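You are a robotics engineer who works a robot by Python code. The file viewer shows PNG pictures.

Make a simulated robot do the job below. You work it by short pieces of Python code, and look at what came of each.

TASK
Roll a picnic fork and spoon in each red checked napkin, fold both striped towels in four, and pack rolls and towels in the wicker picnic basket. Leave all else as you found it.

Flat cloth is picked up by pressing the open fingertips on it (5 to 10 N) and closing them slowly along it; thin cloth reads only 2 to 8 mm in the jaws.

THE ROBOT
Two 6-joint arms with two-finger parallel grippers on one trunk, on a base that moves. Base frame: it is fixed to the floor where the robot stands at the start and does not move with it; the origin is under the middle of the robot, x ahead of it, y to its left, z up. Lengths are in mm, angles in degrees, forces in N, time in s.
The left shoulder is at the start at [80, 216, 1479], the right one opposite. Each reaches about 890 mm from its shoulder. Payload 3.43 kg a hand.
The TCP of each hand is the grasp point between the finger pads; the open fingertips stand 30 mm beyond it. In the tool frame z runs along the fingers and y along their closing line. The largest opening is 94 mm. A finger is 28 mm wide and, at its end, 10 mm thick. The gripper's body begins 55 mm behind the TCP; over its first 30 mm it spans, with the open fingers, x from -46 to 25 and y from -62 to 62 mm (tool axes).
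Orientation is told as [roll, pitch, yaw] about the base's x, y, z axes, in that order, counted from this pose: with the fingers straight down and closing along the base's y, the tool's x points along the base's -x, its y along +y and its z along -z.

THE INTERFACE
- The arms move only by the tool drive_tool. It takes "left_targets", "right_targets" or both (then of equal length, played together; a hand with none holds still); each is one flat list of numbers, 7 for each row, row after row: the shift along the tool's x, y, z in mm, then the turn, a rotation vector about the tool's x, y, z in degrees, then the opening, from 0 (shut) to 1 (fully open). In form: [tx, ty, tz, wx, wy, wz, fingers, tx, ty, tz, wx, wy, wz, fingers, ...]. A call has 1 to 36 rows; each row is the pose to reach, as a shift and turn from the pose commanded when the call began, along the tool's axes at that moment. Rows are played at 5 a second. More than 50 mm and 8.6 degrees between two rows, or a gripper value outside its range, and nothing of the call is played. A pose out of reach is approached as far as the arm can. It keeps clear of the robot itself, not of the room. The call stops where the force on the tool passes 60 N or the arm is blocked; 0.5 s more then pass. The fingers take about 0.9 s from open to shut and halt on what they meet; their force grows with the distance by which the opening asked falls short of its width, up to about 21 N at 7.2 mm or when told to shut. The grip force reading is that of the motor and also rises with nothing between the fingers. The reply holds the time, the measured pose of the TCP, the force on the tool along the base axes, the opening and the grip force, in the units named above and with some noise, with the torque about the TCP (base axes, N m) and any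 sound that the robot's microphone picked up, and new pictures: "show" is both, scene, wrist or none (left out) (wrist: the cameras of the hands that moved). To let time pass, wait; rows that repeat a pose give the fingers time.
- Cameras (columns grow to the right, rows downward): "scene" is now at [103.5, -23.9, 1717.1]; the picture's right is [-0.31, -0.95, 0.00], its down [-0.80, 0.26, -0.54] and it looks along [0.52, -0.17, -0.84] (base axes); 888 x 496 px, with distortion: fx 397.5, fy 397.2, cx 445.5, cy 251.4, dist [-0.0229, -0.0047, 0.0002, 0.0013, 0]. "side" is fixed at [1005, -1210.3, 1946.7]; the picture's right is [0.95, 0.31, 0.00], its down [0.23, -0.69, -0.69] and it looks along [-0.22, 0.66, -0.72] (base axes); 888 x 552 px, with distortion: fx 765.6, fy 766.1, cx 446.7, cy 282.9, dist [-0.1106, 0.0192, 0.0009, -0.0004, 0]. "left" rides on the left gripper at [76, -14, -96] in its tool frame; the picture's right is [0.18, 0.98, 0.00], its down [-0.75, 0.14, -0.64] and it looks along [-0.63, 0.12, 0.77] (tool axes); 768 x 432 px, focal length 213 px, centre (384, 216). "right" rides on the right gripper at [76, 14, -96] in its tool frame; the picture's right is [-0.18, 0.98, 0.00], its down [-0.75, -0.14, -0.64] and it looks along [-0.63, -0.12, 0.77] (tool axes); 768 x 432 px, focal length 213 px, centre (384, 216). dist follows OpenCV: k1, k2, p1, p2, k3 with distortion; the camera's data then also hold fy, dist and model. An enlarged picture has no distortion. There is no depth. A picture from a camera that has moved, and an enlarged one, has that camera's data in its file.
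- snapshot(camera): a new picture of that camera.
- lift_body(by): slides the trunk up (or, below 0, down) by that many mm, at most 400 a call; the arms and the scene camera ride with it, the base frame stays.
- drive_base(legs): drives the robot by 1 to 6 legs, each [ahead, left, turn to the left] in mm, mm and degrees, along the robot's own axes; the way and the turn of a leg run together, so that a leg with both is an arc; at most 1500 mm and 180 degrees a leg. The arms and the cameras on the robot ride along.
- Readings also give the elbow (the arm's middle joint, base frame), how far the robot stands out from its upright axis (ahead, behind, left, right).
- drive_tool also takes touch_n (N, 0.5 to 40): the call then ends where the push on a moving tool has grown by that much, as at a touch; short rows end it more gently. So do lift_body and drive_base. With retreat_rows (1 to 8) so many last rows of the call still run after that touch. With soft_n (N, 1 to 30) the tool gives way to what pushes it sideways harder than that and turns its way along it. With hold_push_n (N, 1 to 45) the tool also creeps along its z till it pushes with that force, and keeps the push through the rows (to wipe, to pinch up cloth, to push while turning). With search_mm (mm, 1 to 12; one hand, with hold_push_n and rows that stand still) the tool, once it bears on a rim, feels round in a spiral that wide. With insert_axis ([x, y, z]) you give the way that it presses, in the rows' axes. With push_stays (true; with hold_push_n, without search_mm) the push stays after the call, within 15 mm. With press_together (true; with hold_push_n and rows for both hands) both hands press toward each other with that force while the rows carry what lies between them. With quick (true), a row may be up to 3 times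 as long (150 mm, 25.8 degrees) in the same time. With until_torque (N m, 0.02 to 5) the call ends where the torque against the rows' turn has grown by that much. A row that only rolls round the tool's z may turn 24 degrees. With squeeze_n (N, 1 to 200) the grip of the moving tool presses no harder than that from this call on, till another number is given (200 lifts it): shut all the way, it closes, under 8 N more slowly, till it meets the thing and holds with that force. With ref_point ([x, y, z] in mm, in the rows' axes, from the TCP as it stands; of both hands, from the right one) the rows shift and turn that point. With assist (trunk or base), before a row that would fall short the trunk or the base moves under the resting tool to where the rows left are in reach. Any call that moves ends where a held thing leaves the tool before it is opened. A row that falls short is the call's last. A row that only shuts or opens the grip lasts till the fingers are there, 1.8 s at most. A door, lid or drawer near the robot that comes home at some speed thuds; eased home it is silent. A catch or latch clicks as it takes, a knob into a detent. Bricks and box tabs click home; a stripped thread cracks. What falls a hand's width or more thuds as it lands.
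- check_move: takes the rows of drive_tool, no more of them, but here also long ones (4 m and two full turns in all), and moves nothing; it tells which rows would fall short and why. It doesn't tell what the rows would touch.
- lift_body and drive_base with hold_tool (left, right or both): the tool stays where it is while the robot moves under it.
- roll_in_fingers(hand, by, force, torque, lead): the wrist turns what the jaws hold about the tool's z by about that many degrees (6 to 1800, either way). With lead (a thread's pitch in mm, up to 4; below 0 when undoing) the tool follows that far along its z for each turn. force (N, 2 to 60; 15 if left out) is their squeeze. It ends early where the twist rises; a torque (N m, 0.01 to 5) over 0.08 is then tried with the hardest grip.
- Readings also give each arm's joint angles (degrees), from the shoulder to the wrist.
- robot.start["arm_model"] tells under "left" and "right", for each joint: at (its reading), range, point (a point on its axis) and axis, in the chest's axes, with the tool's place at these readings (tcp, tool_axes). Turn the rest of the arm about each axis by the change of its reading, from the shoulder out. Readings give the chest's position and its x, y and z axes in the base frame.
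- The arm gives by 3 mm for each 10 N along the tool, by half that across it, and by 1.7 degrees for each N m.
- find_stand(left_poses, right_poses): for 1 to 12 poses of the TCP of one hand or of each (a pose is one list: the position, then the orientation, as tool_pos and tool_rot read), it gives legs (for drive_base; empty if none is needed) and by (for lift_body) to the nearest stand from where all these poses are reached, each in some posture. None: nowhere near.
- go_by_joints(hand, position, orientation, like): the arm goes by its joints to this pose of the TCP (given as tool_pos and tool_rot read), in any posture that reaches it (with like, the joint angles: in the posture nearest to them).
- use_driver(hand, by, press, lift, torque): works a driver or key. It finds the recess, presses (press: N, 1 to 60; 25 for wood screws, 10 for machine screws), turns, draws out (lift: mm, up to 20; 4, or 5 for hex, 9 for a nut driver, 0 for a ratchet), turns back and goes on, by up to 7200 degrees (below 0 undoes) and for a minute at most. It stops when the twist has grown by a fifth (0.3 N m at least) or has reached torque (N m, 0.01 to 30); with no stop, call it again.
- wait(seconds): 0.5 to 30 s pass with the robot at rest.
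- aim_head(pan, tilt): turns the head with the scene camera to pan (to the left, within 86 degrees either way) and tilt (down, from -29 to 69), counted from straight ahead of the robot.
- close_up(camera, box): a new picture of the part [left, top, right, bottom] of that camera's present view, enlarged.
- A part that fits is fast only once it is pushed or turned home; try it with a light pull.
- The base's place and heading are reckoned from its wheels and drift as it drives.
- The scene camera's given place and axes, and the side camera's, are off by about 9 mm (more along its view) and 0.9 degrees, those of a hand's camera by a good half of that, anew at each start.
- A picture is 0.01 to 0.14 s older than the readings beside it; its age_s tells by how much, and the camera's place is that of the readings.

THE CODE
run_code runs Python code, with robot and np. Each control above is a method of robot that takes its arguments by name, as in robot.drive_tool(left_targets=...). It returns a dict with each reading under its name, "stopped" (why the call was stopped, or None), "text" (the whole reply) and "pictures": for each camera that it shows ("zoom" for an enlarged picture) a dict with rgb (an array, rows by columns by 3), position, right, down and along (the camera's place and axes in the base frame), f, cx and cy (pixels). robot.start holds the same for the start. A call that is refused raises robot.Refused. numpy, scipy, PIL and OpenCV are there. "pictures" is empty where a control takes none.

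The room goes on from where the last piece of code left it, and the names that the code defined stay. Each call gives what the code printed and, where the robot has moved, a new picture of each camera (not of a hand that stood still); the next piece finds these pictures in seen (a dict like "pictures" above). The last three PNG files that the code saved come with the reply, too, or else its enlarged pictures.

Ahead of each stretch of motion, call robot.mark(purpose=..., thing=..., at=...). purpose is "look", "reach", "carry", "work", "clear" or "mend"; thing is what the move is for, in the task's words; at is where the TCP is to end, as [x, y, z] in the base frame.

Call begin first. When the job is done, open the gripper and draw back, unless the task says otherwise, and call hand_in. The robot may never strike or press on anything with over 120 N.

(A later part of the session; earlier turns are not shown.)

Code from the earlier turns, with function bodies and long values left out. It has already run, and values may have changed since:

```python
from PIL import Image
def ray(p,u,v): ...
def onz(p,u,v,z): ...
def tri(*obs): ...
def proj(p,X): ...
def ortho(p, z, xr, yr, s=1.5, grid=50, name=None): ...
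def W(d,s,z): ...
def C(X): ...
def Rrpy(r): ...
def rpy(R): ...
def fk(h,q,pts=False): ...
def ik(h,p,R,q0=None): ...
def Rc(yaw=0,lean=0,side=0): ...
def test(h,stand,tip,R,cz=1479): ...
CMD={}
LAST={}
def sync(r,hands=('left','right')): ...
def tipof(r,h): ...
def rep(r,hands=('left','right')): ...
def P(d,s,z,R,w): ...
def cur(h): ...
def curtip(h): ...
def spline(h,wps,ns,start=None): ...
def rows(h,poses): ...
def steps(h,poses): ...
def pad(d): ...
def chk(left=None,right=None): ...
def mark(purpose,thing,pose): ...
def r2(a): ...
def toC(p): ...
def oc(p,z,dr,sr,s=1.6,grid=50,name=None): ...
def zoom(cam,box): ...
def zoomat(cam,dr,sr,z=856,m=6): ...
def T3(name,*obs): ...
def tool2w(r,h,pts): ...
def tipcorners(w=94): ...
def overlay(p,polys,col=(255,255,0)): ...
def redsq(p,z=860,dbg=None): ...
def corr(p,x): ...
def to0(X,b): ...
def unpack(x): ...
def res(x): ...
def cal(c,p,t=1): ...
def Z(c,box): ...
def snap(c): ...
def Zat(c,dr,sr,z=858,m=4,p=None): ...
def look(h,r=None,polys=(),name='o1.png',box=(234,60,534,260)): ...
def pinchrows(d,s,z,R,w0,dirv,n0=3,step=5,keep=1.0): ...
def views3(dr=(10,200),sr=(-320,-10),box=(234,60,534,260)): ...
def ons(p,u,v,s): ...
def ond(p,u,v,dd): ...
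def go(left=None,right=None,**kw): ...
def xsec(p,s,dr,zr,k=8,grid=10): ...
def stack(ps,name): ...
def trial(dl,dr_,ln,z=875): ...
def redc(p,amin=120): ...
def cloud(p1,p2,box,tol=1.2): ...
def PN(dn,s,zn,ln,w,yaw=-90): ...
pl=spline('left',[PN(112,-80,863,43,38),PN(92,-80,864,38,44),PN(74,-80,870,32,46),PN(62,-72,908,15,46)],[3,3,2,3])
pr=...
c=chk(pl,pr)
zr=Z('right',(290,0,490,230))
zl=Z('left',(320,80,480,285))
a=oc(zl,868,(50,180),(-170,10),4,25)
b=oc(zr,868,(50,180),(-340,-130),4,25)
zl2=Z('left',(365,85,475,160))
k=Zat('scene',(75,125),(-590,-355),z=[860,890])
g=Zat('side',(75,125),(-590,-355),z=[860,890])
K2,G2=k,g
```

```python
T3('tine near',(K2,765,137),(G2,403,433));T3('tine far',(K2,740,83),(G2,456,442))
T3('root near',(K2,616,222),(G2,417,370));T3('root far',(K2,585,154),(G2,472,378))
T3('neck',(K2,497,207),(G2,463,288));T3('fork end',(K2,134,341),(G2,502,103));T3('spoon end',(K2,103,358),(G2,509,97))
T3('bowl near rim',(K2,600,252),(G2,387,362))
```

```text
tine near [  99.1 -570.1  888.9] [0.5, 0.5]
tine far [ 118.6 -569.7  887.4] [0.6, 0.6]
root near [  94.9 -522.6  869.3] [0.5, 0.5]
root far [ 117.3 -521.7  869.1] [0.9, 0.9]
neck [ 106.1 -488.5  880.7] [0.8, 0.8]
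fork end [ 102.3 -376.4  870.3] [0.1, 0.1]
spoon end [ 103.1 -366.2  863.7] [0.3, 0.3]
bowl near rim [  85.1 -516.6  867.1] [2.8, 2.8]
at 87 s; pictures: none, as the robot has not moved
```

```python
sync(LAST);CMD['left'][2]=45;CMD['right'][2]=58
Rk=Rc(-88,0)
mark('reach','fork',P(105.5,-474.5,874.5,Rk,18))
pr=spline('right',[P(103,-380,930,Rc(-89,5),30),P(105,-470,905,Rk,18),P(105,-474,874.8,Rk,18)],[5,4,3])
r=go(right=pr)
zz=look('right',polys=[[(102.3,-376.4,870.3),(106,-488.5,880.7)]],box=(284,40,484,220))
```

```text
t 89.3 stopped None
  right tip [ 104.5 -474.3  874. ] rot [0.2, 0.0, -80.2] F [-1.4, 0.0, -1.2] w 18.1 g 0.1 q [-13.8, 2.4, 0.0, 92.7, -0.1, -94.8, 102.3]
at 89 s; pictures: scene, right, side, o1.png
```

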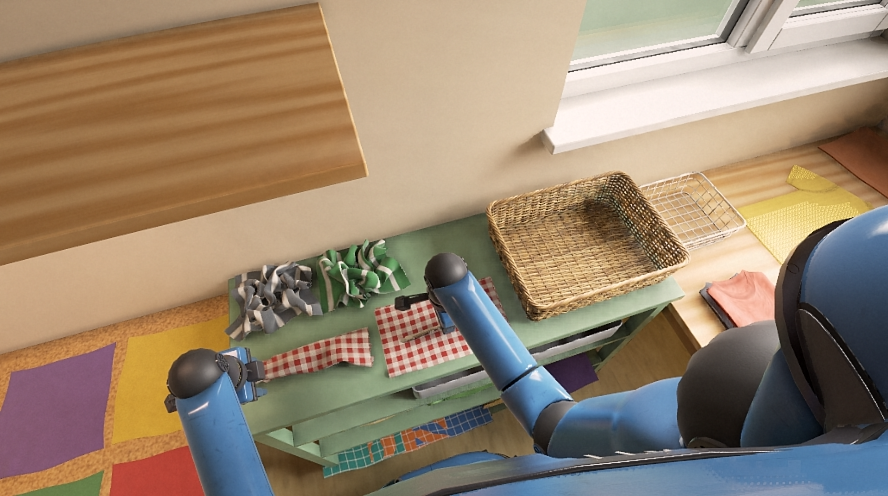

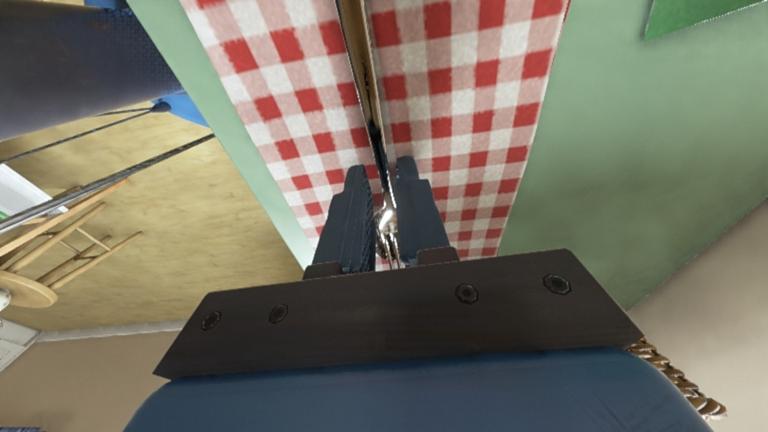

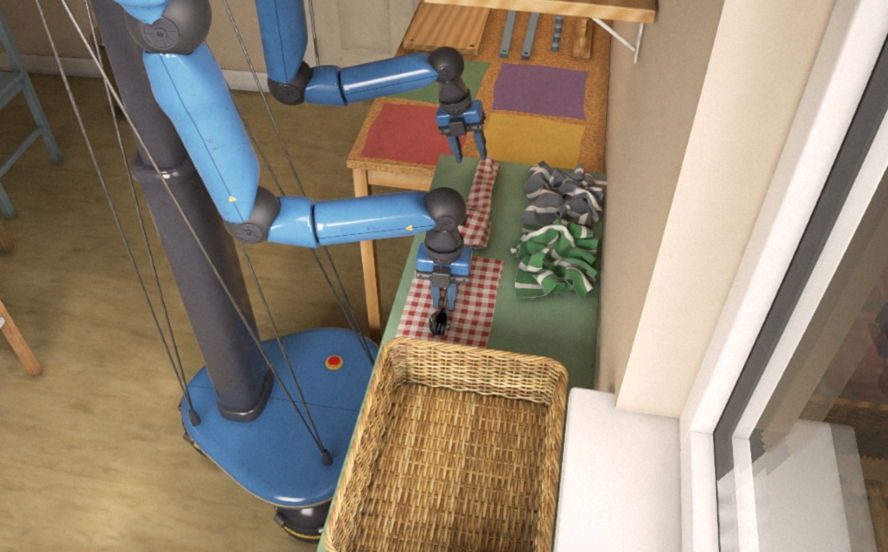

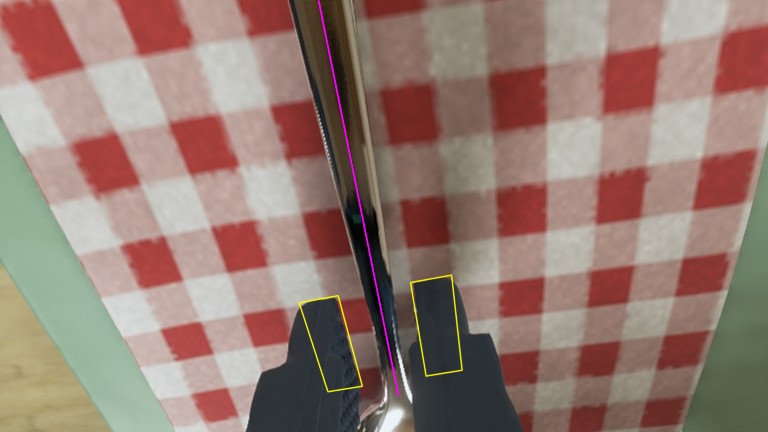

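```python
r=go(right=[P(105.5,-474,874.8,Rk,0)])
Rf=Rc(92.2,0)
mark('carry','fork',P(124.8,-445.5,869.5,Rf,0))
full=spline('right',[P(107,-472,903,Rc(-80),0),P(113,-463,922,Rc(-30),0),P(120,-453,922,Rc(36),0),P(124.8,-446,903,Rc(84),0),P(125,-445.5,880,Rf,0)],[2,6,8,6,2])
if 2<r['right_width']<10:
    r=go(right=full[:3])
    g=Zat('side',(75,135),(-590,-355),z=[860,910]);Image.fromarray(g['rgb']).save('o1.png')
```

```text
t 90.1 stopped None
  right tip [ 104.9 -473.5  874.4] rot [0.2, -0.1, -80.2] F [-0.9, -0.1, -1.4] w 6.8 g 20.8 q [-14.0, 2.5, 0.0, 92.6, -0.1, -94.9, 102.4]
t 91.1 stopped None
  right tip [ 107.  -470.2  907.9] rot [0.3, 0.0, -63.9] F [-1.2, 0.5, -1.8] w 6.6 g 21.4 q [-14.3, 2.9, 0.0, 98.1, 0.0, -100.7, 86.4]
at 91 s; pictures: scene, right, side, o1.png
```

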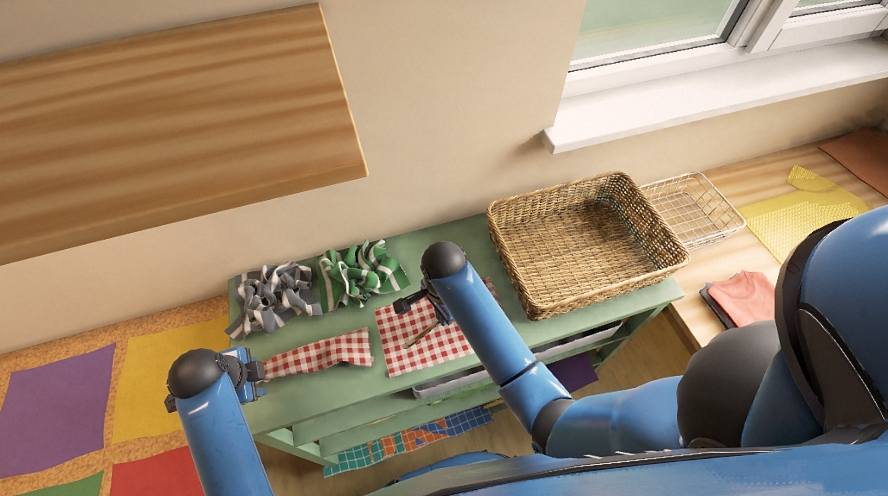

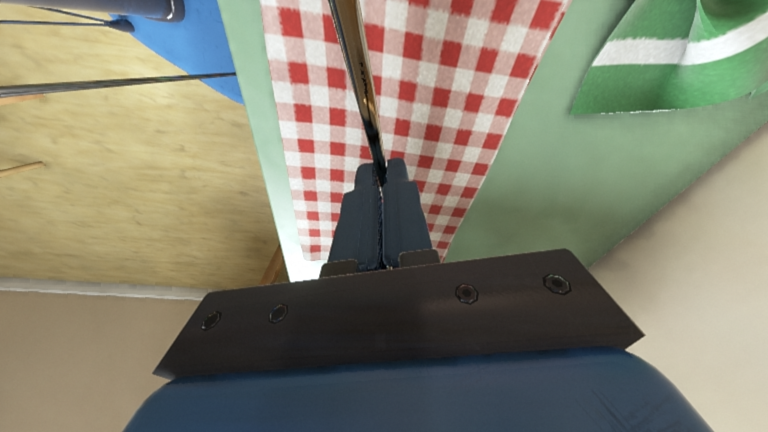

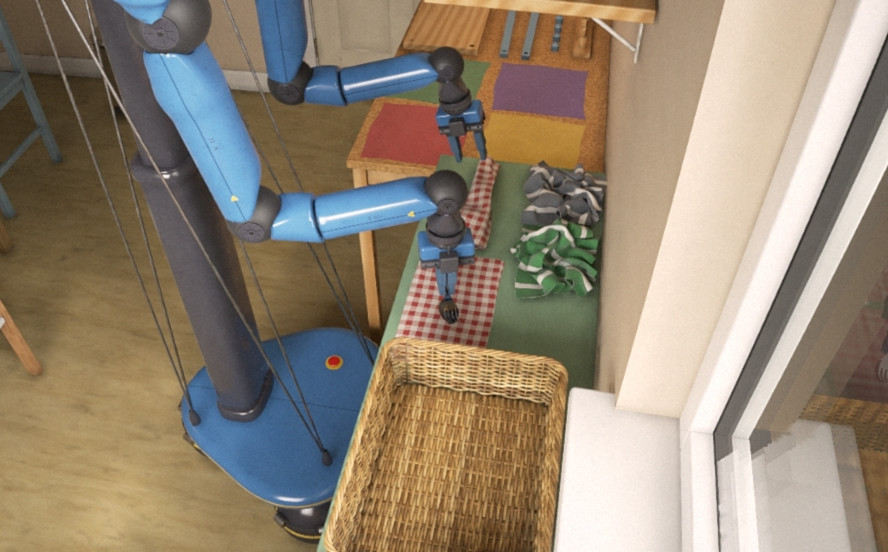

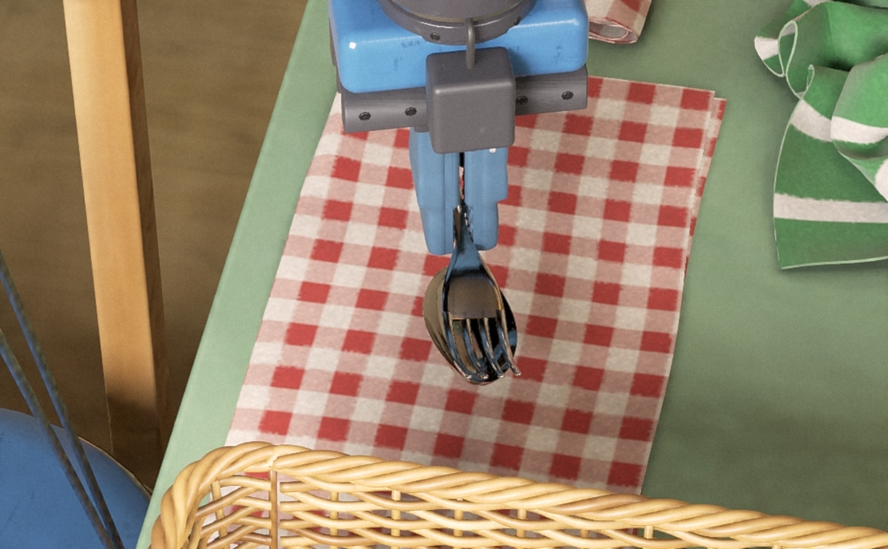

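```python
Rk=Rc(-88.5,0)
mark('mend','spoon',P(102.5,-510,875,Rk,0))
r=go(right=spline('right',[P(103.5,-503,893,Rc(-86),0),P(102.5,-510,875,Rk,0)],[3,3])+[P(102.5,-510,875,Rk,14)])
g=Zat('side',(75,135),(-620,-400),z=[860,900]);Image.fromarray(g['rgb']).save('o2.png')
zz=look('right',box=(284,40,484,220))
```

```text
t 93.0 stopped None
  right tip [ 102.3 -509.6  874.6] rot [-0.1, 0.1, -80.8] F [1.2, 0.1, -0.9] w 13.7 g 0.0 q [-8.4, 1.1, 0.0, 94.2, 0.1, -95.4, 97.5]
at 93 s; pictures: scene, right, side, o2.png, o1.png
```

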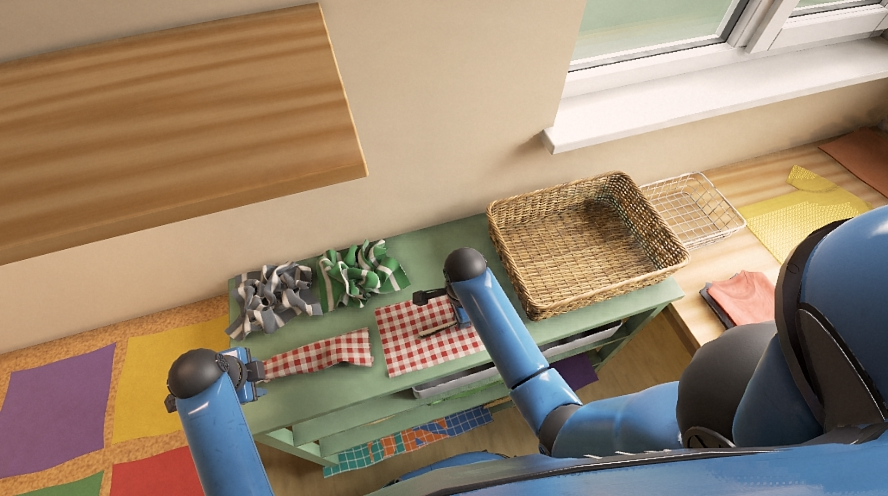

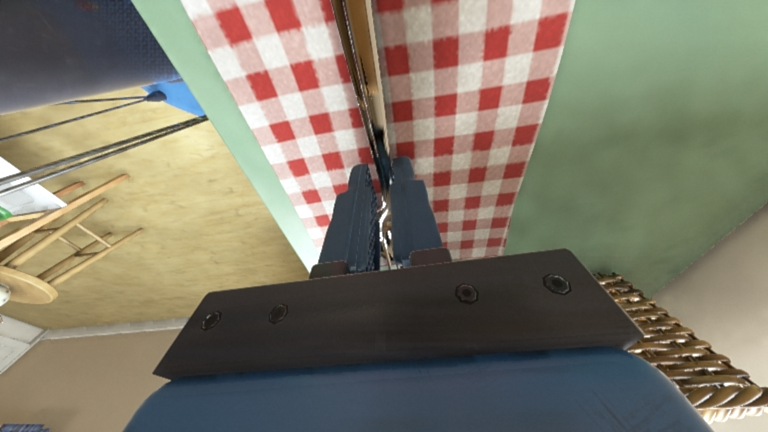

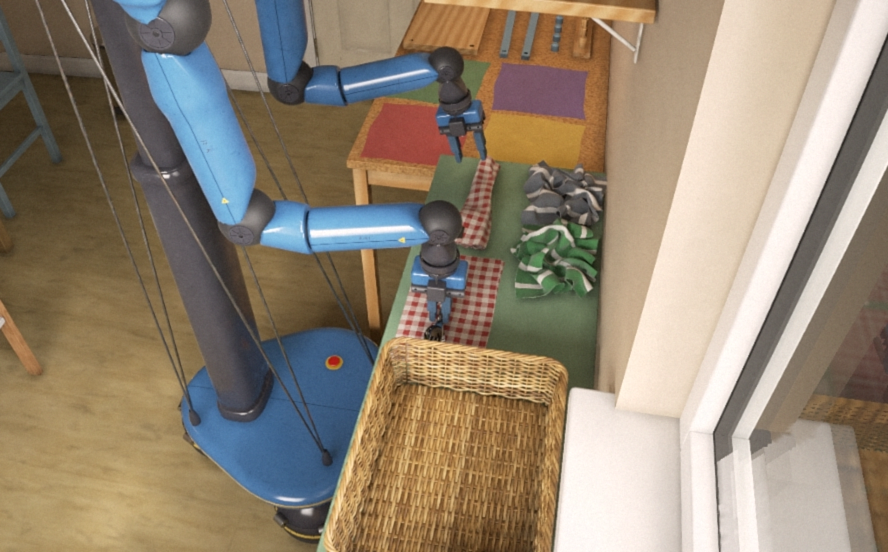

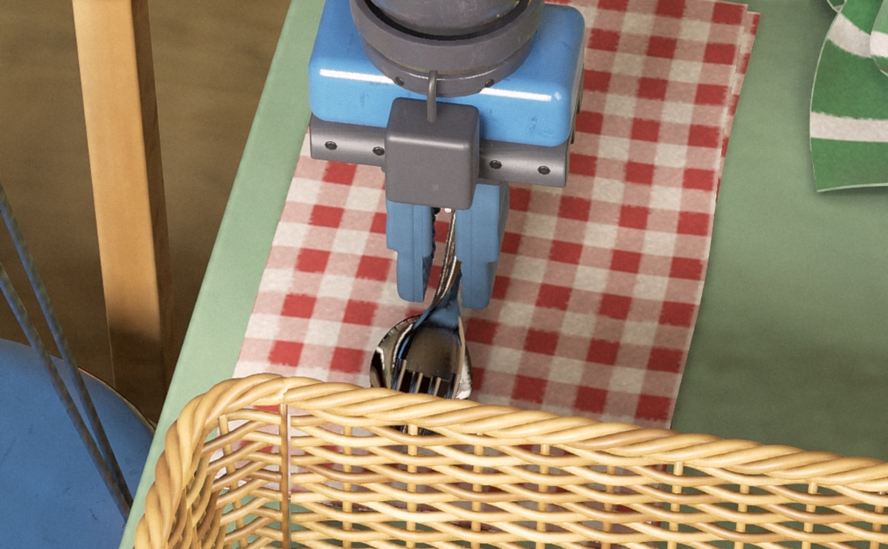

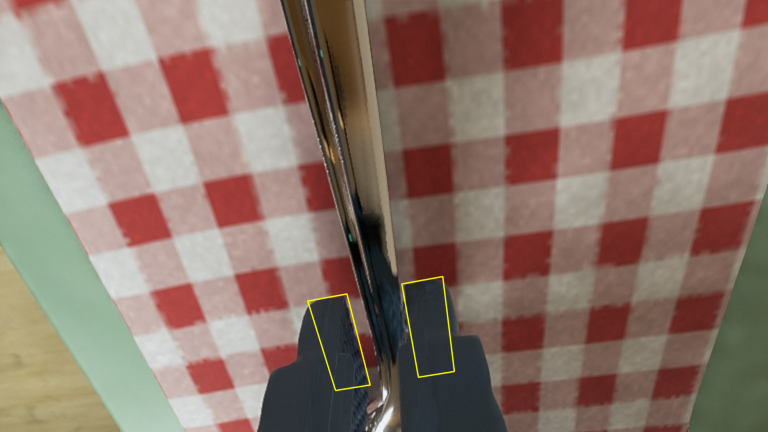

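```python
mark('reach','fork',P(104.5,-510,877.3,Rk,0))
r=go(right=[P(104.5,-510,877.3,Rk,14),P(104.5,-510,877.3,Rk,0)])
mark('carry','fork',P(118,-446,871,Rf,0))
if 2<r['right_width']<10:
    r=go(right=spline('right',[P(106,-506,903,Rc(-82),0)],[3]))
g=Zat('side',(75,135),(-620,-400),z=[860,910]);Image.fromarray(g['rgb']).save('o2.png')
zz=look('right',box=(234,0,534,240))
```

```text
t 93.9 stopped None
  right tip [ 104.1 -510.   876.6] rot [-0.1, 0.1, -80.7] F [0.2, 0.0, -2.0] w 7.0 g 20.9 q [-8.3, 1.4, 0.0, 94.3, 0.1, -95.8, 97.3]
t 95.0 stopped None
  right tip [ 105.  -505.7  902.2] rot [0.1, 0.1, -74.4] F [-0.3, 0.9, -3.2] w 7.0 g 21.1 q [-9.0, 1.6, 0.0, 98.7, 0.1, -100.1, 91.6]
at 95 s; pictures: scene, right, side, o2.png, o1.png
```

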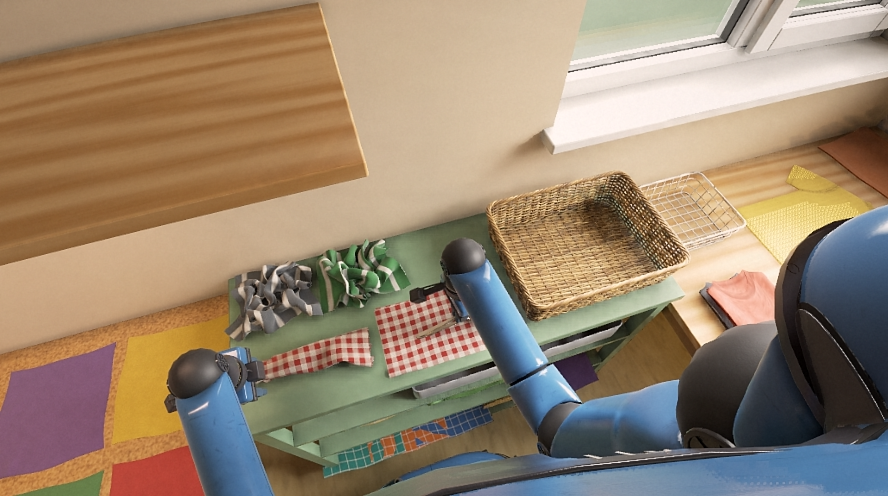

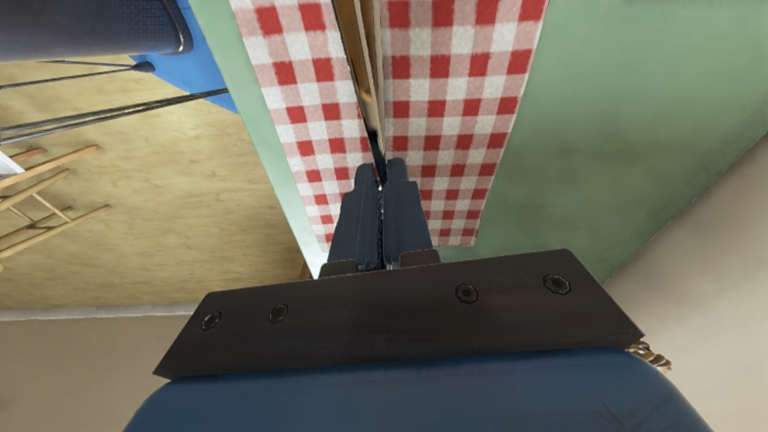

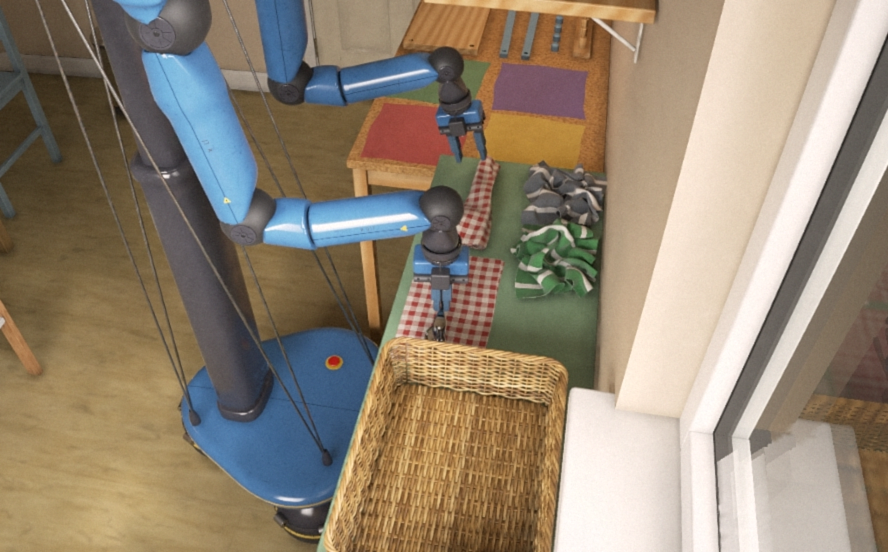

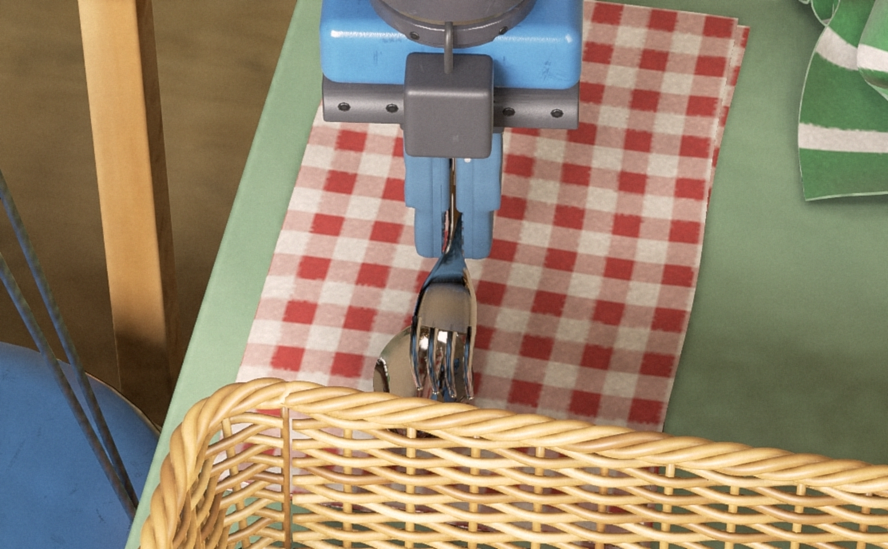

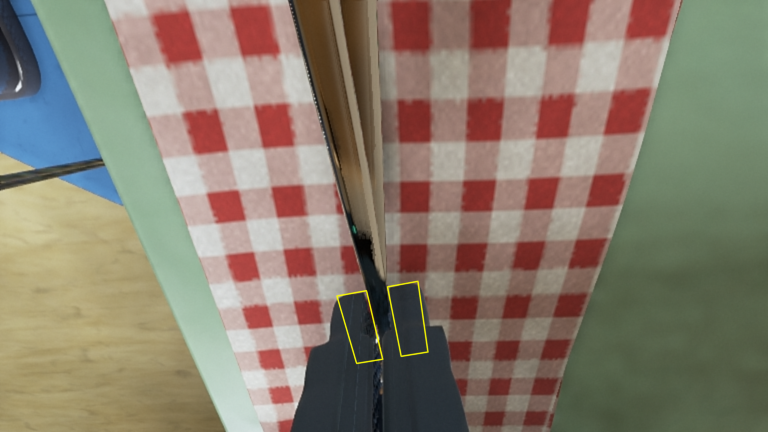

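```python
pr=spline('right',[P(110,-490,918,Rc(-32),0),P(116,-462,918,Rc(35),0),P(119,-448,900,Rc(84),0),P(119,-446,885,Rf,0)],[6,8,6,2])
r=go(right=pr)
zr=Z('right',(234,0,534,240));k=Zat('scene',(75,135),(-610,-340),z=[860,890]);g=Zat('side',(75,135),(-600,-340),z=[860,890])
oc(zr,869,(60,160),(-610,-400),5,10,name='o1.png');oc(k,868,(60,160),(-620,-320),4,10,name='o2.png');Image.fromarray(g['rgb']).save('o3.png')
```

```text
t 99.8 stopped None
  right tip [ 119.  -446.1  884.4] rot [-0.1, 0.1, 99.6] F [-0.6, 0.0, -0.8] w 7.0 g 21.2 q [-17.3, 5.9, 0.0, 90.3, -0.1, -96.1, -74.1]
at 100 s; pictures: scene, right, side, o1.png, o2.png, o3.png
```

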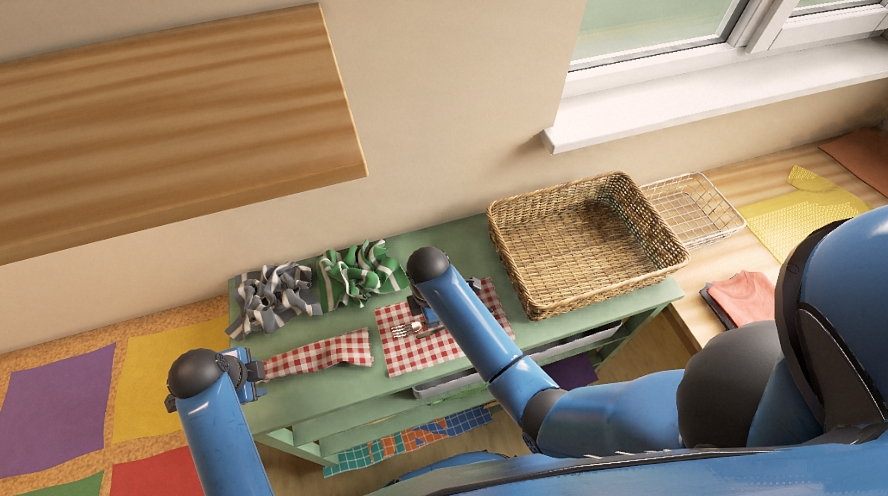

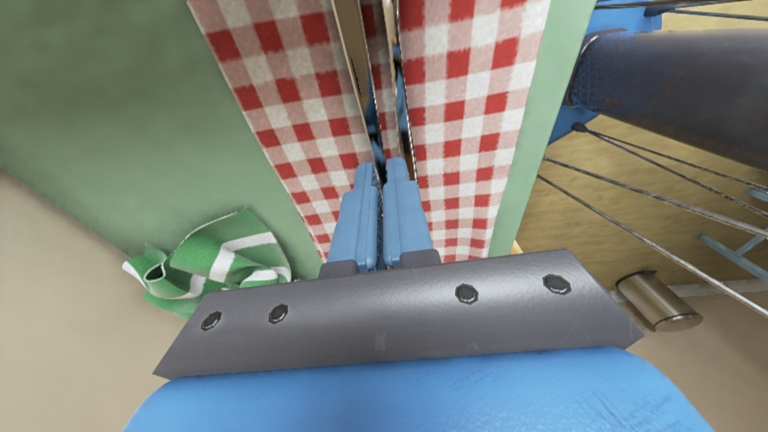

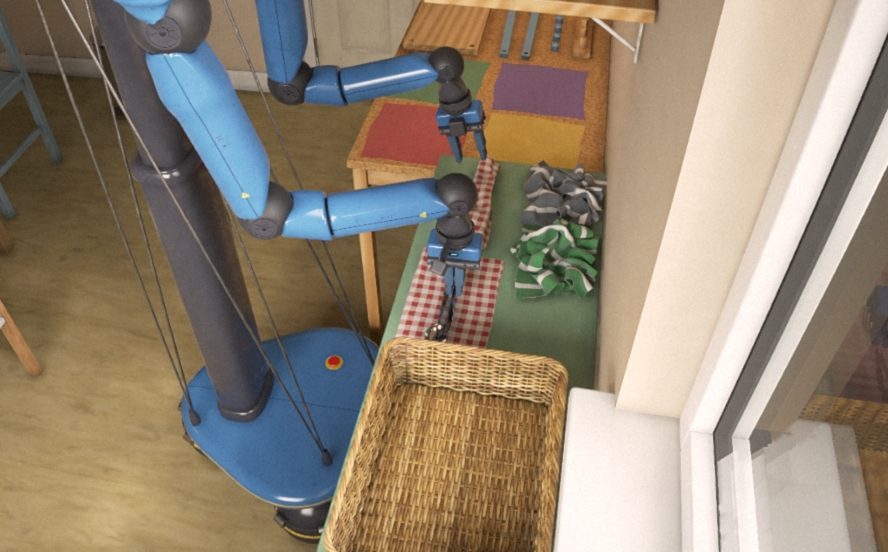

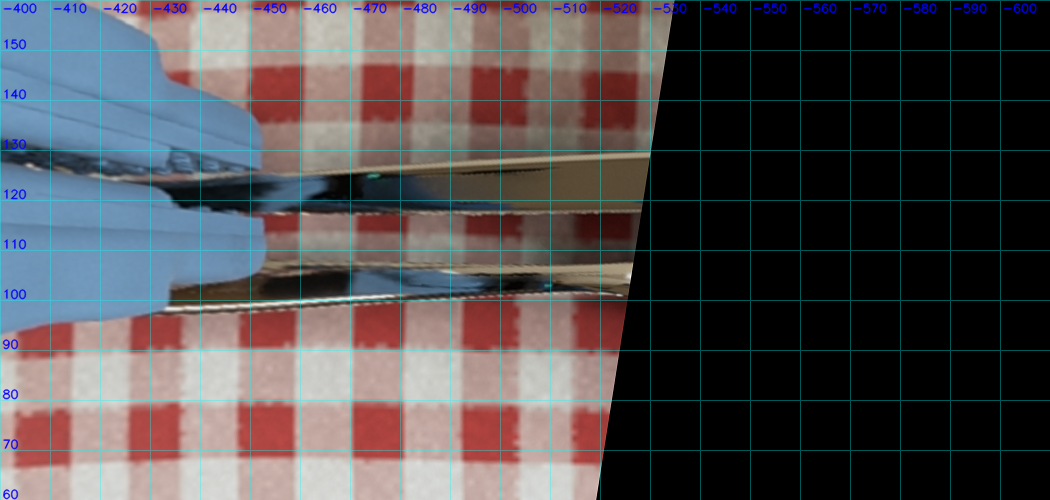

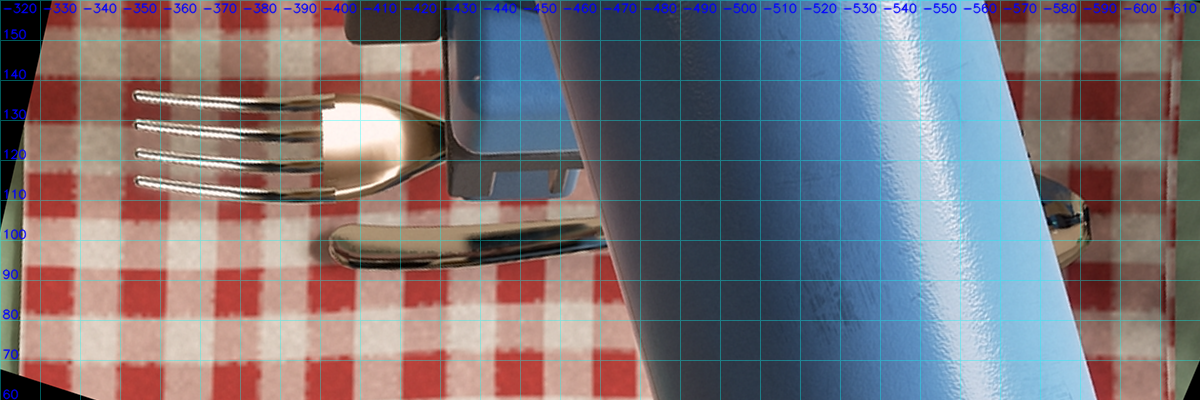

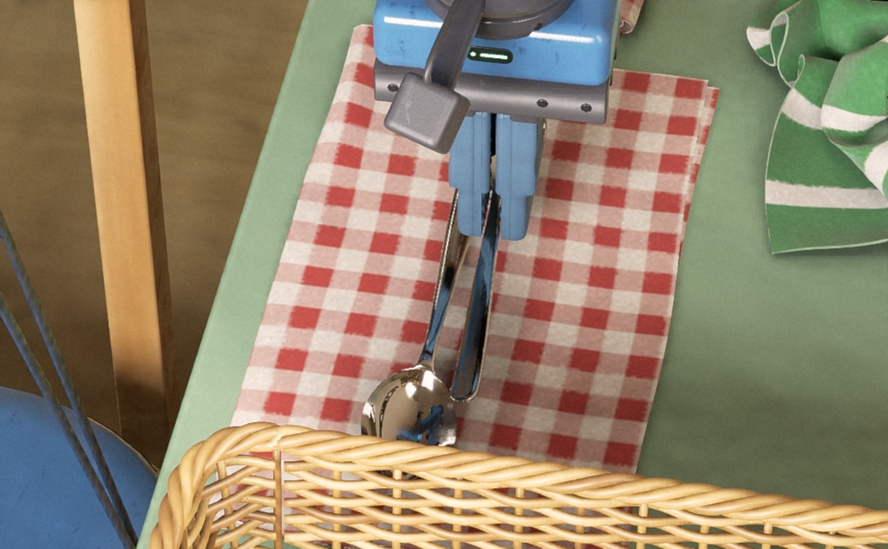

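```python
r=go(right=spline('right',[P(120,-442,872.3,Rf,0)],[3])+[P(120,-442,872.3,Rf,13)])
Rh=Rc(-90,4);RhR=Rc(90,4)
mark('reach','red checked napkin',P(37,-562,861,RhR,31))
pr=spline('right',[P(119,-444,900,Rf,14),P(72,-515,912,Rc(91,2),26),P(36.5,-562,878,RhR,31)],[2,4,5])
pl=spline('left',[P(80,-110,922,Rc(-90,12),42),P(50,-280,920,Rc(-90,6),34),P(38,-372,878,Rh,31)],[2,4,5])
c=chk(pl,pr)
if 'every row' in c['text']:
    r=go(pl,pr)
    zl=Z('left',(284,0,584,280));zr=Z('right',(184,0,484,280))
    a=oc(zl,863,(0,150),(-450,-300),5,10);b=oc(zr,863,(0,150),(-640,-490),5,10);Image.fromarray(np.hstack([a,b])).save('o1.png')
    k=Zat('scene',(20,200),(-620,-320),z=[860,890]);oc(k,868,(20,200),(-630,-310),4,10,name='o2.png')
    g=Zat('side',(20,200),(-620,-320),z=[860,890]);Image.fromarray(g['rgb']).save('o3.png')
```

```text
t 101.0 stopped None
  right tip [ 119.8 -441.5  872.2] rot [0.0, 0.1, 100.0] F [0.9, 0.3, -0.6] w 13.0 g 0.1 q [-17.9, 6.4, 0.0, 87.5, -0.1, -93.9, -73.8]
{'left': (11, (np.float64(49.3), np.float64(1.5))), 'right': (11, (np.float64(28.0), np.float64(0.6)))} every row is in reach
t 103.8 stopped None
  left tip [  37.5 -371.6  878.7] rot [3.9, -0.3, -82.2] F [0.3, -0.6, -1.1] w 30.7 g 0.0 q [-40.4, 1.7, 0.0, 94.2, -2.3, -92.7, -50.2]
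  right tip [  35.8 -561.4  876.8] rot [-4.0, 0.0, 97.6] F [0.0, -0.4, -1.1] w 30.0 g 0.1 q [-0.5, -12.7, 0.0, 108.3, -0.1, -91.6, -88.8]
at 104 s; pictures: scene, right, left, side, o1.png, o2.png, o3.png
```

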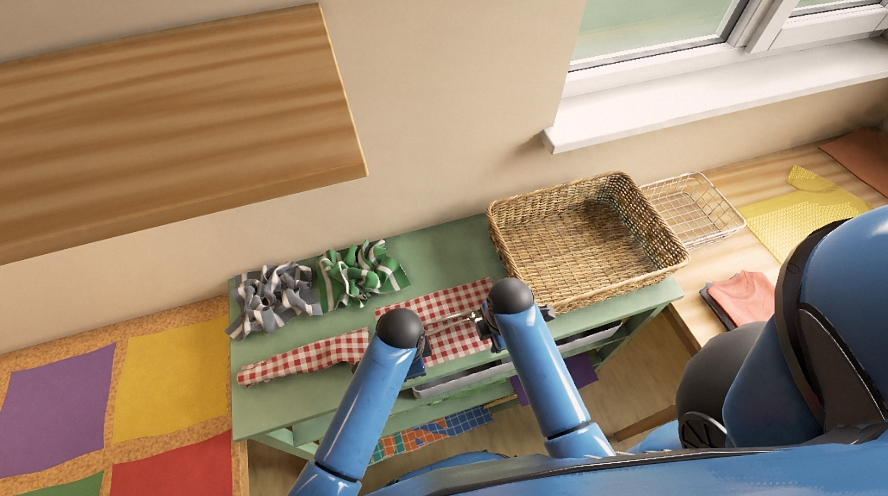

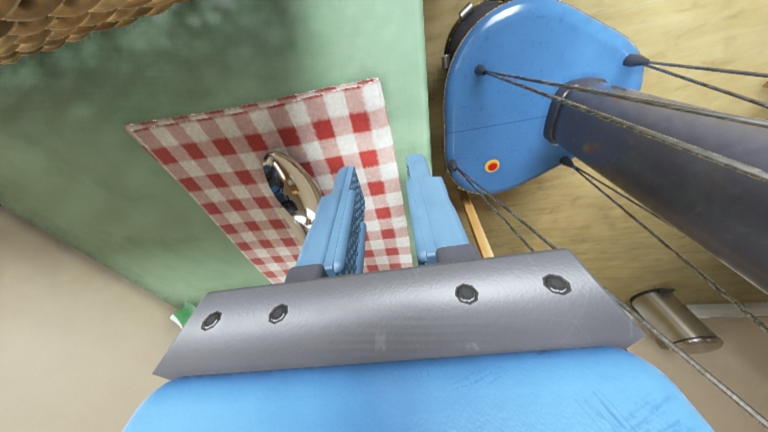

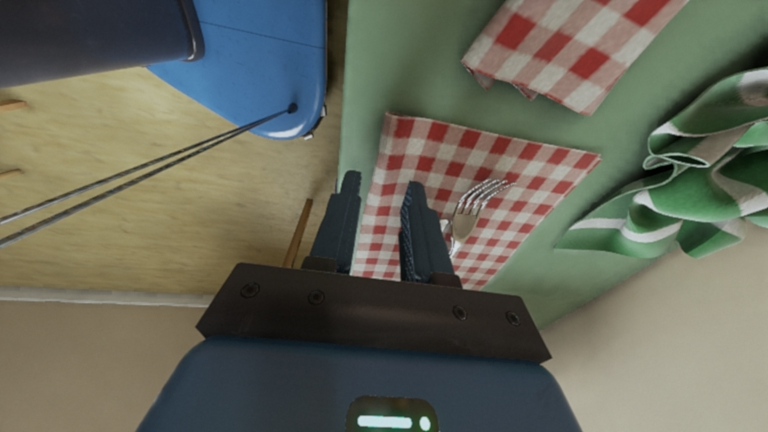

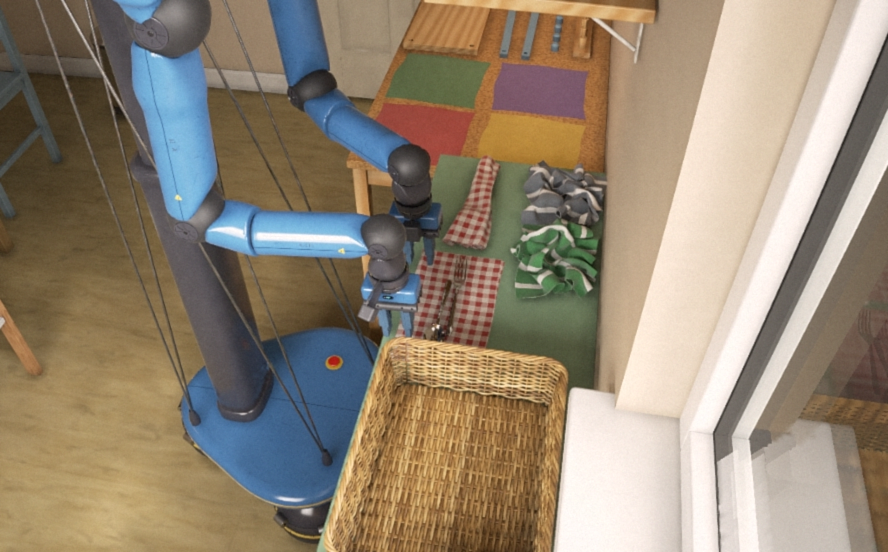

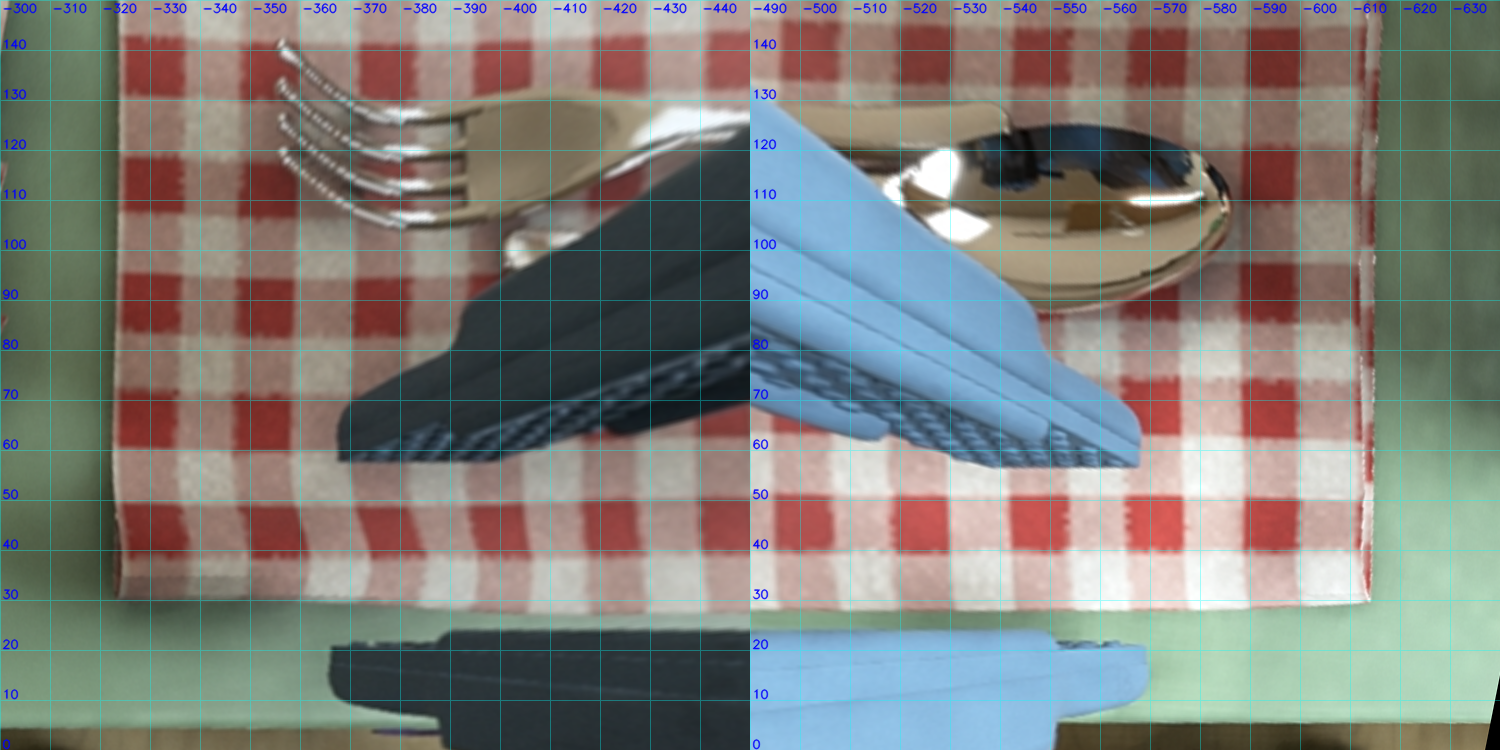

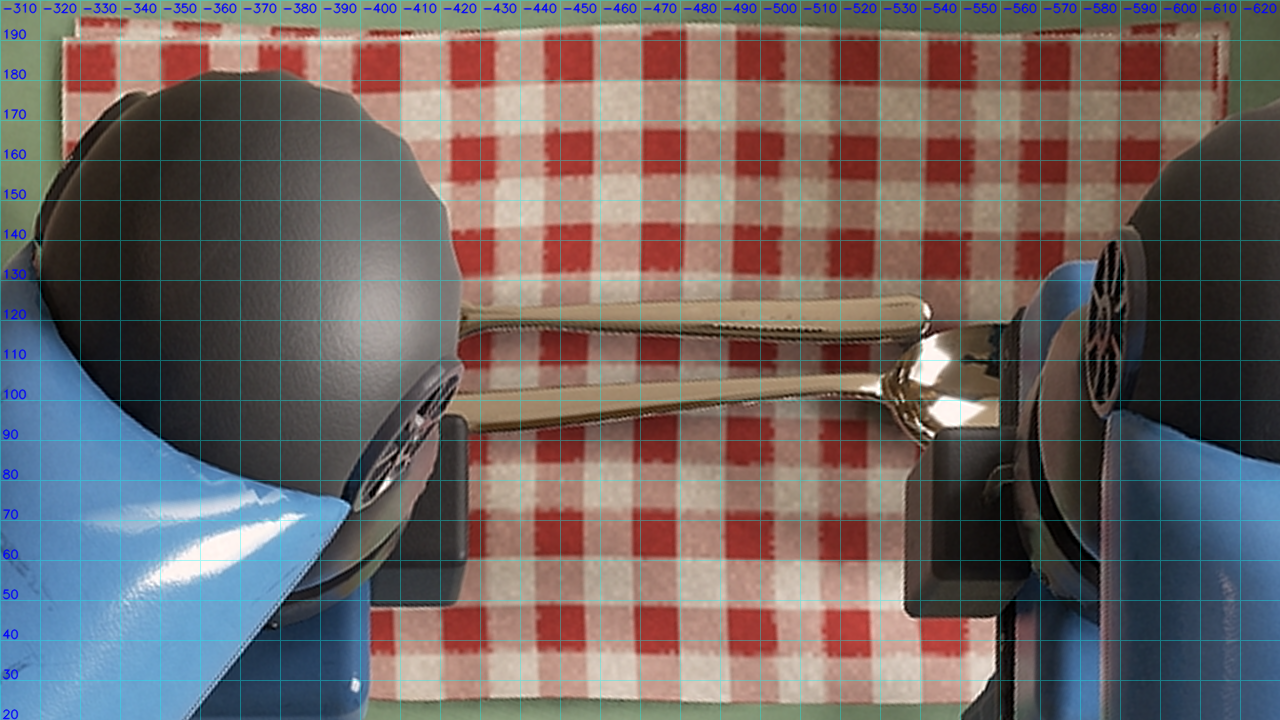

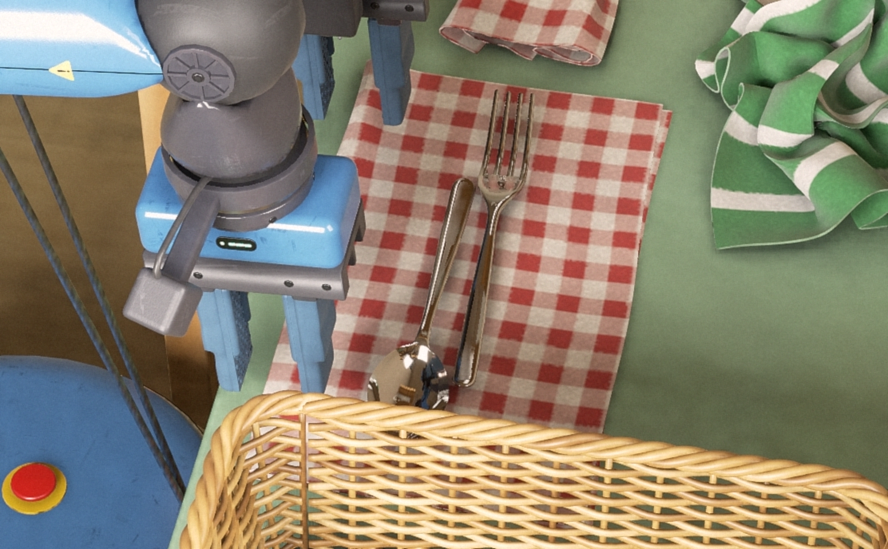

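```python
r=go(spline('left',[P(40,-372,861.5,Rh,31)],[3]),spline('right',[P(38.5,-562,862.5,RhR,31)],[3]))
r=go(pinchrows(40,-372,861.5,Rh,31,(1,0)),pinchrows(38.5,-562,862.5,RhR,31,(1,0)),hold_push_n=6)
zl=Z('left',(284,60,484,240));zr=Z('right',(284,60,484,240));Image.fromarray(np.hstack([zl['rgb'],zr['rgb']])).save('o1.png')
mark('work','red checked napkin',P(122,-562,883,Rc(90,-25),0))
if min(r['left_width'],r['right_width'])>1:
    pl=spline('left',[P(53,-372,876,Rc(-90,0),0),P(72,-372,897,Rc(-90,-12),0),P(98,-372,901,Rc(-90,-20),0),P(123,-372,887,Rc(-90,-25),0)],[2,3,3,3])
    pr=spline('right',[P(52,-562,876,Rc(90,0),0),P(70,-562,896,Rc(90,-12),0),P(95,-562,900,Rc(90,-20),0),P(121,-562,883,Rc(90,-25),0)],[2,3,3,3])
    c=chk(pl,pr)
    if 'every row' in c['text']:
        r=go(pl,pr)
        zl=Z('left',(254,60,514,240));zr=Z('right',(254,60,514,240));Image.fromarray(np.hstack([zl['rgb'],zr['rgb']])).save('o2.png')
        k=Zat('scene',(60,200),(-620,-320),z=[860,890]);Image.fromarray(k['rgb']).save('o3.png')
```

```text
t 104.9 stopped None
  left tip [  39.3 -371.2  862.6] rot [3.8, -0.3, -82.2] F [-0.9, -0.6, -1.0] w 30.7 g 0.0 q [-40.2, 2.0, 0.0, 90.9, -2.3, -89.8, -50.4]
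  right tip [  38.2 -561.2  862.1] rot [-4.0, 0.1, 97.6] F [-0.3, -0.5, 0.4] w 30.0 g 0.0 q [-0.6, -12.2, 0.0, 105.3, -0.1, -89.1, -88.7]
t 107.7 stopped None
  left tip [  51.8 -372.   861. ] rot [4.2, -0.4, -82.1] F [-2.4, -1.6, 6.1] w 3.2 g 5.4 q [-39.1, 3.6, 0.0, 88.7, -2.3, -88.8, -51.3]
  right tip [  49.7 -561.3  861.7] rot [-4.5, 0.0, 97.5] F [-3.0, 0.0, 4.7] w 4.2 g 5.6 q [-0.4, -10.5, 0.0, 103.6, -0.1, -88.6, -88.8]
{'left': (11, (np.float64(12.2), np.float64(4.0))), 'right': (11, (np.float64(13.0), np.float64(4.0)))} every row is in reach
t 110.5 stopped None
  left tip [ 121.4 -372.3  887.8] rot [-25.3, 0.2, -82.7] F [1.1, -0.2, -1.2] w 2.1 g 3.9 q [-26.9, 34.1, 0.0, 44.4, 10.8, -101.4, -64.0]
  right tip [ 119.6 -561.5  884. ] rot [25.2, -0.2, 97.8] F [0.4, 2.3, -2.1] w 1.8 g 0.8 q [0.0, 20.5, 0.0, 66.1, 0.4, -111.8, -89.5]
at 111 s; pictures: scene, right, left, side, o1.png, o2.png, o3.png
```

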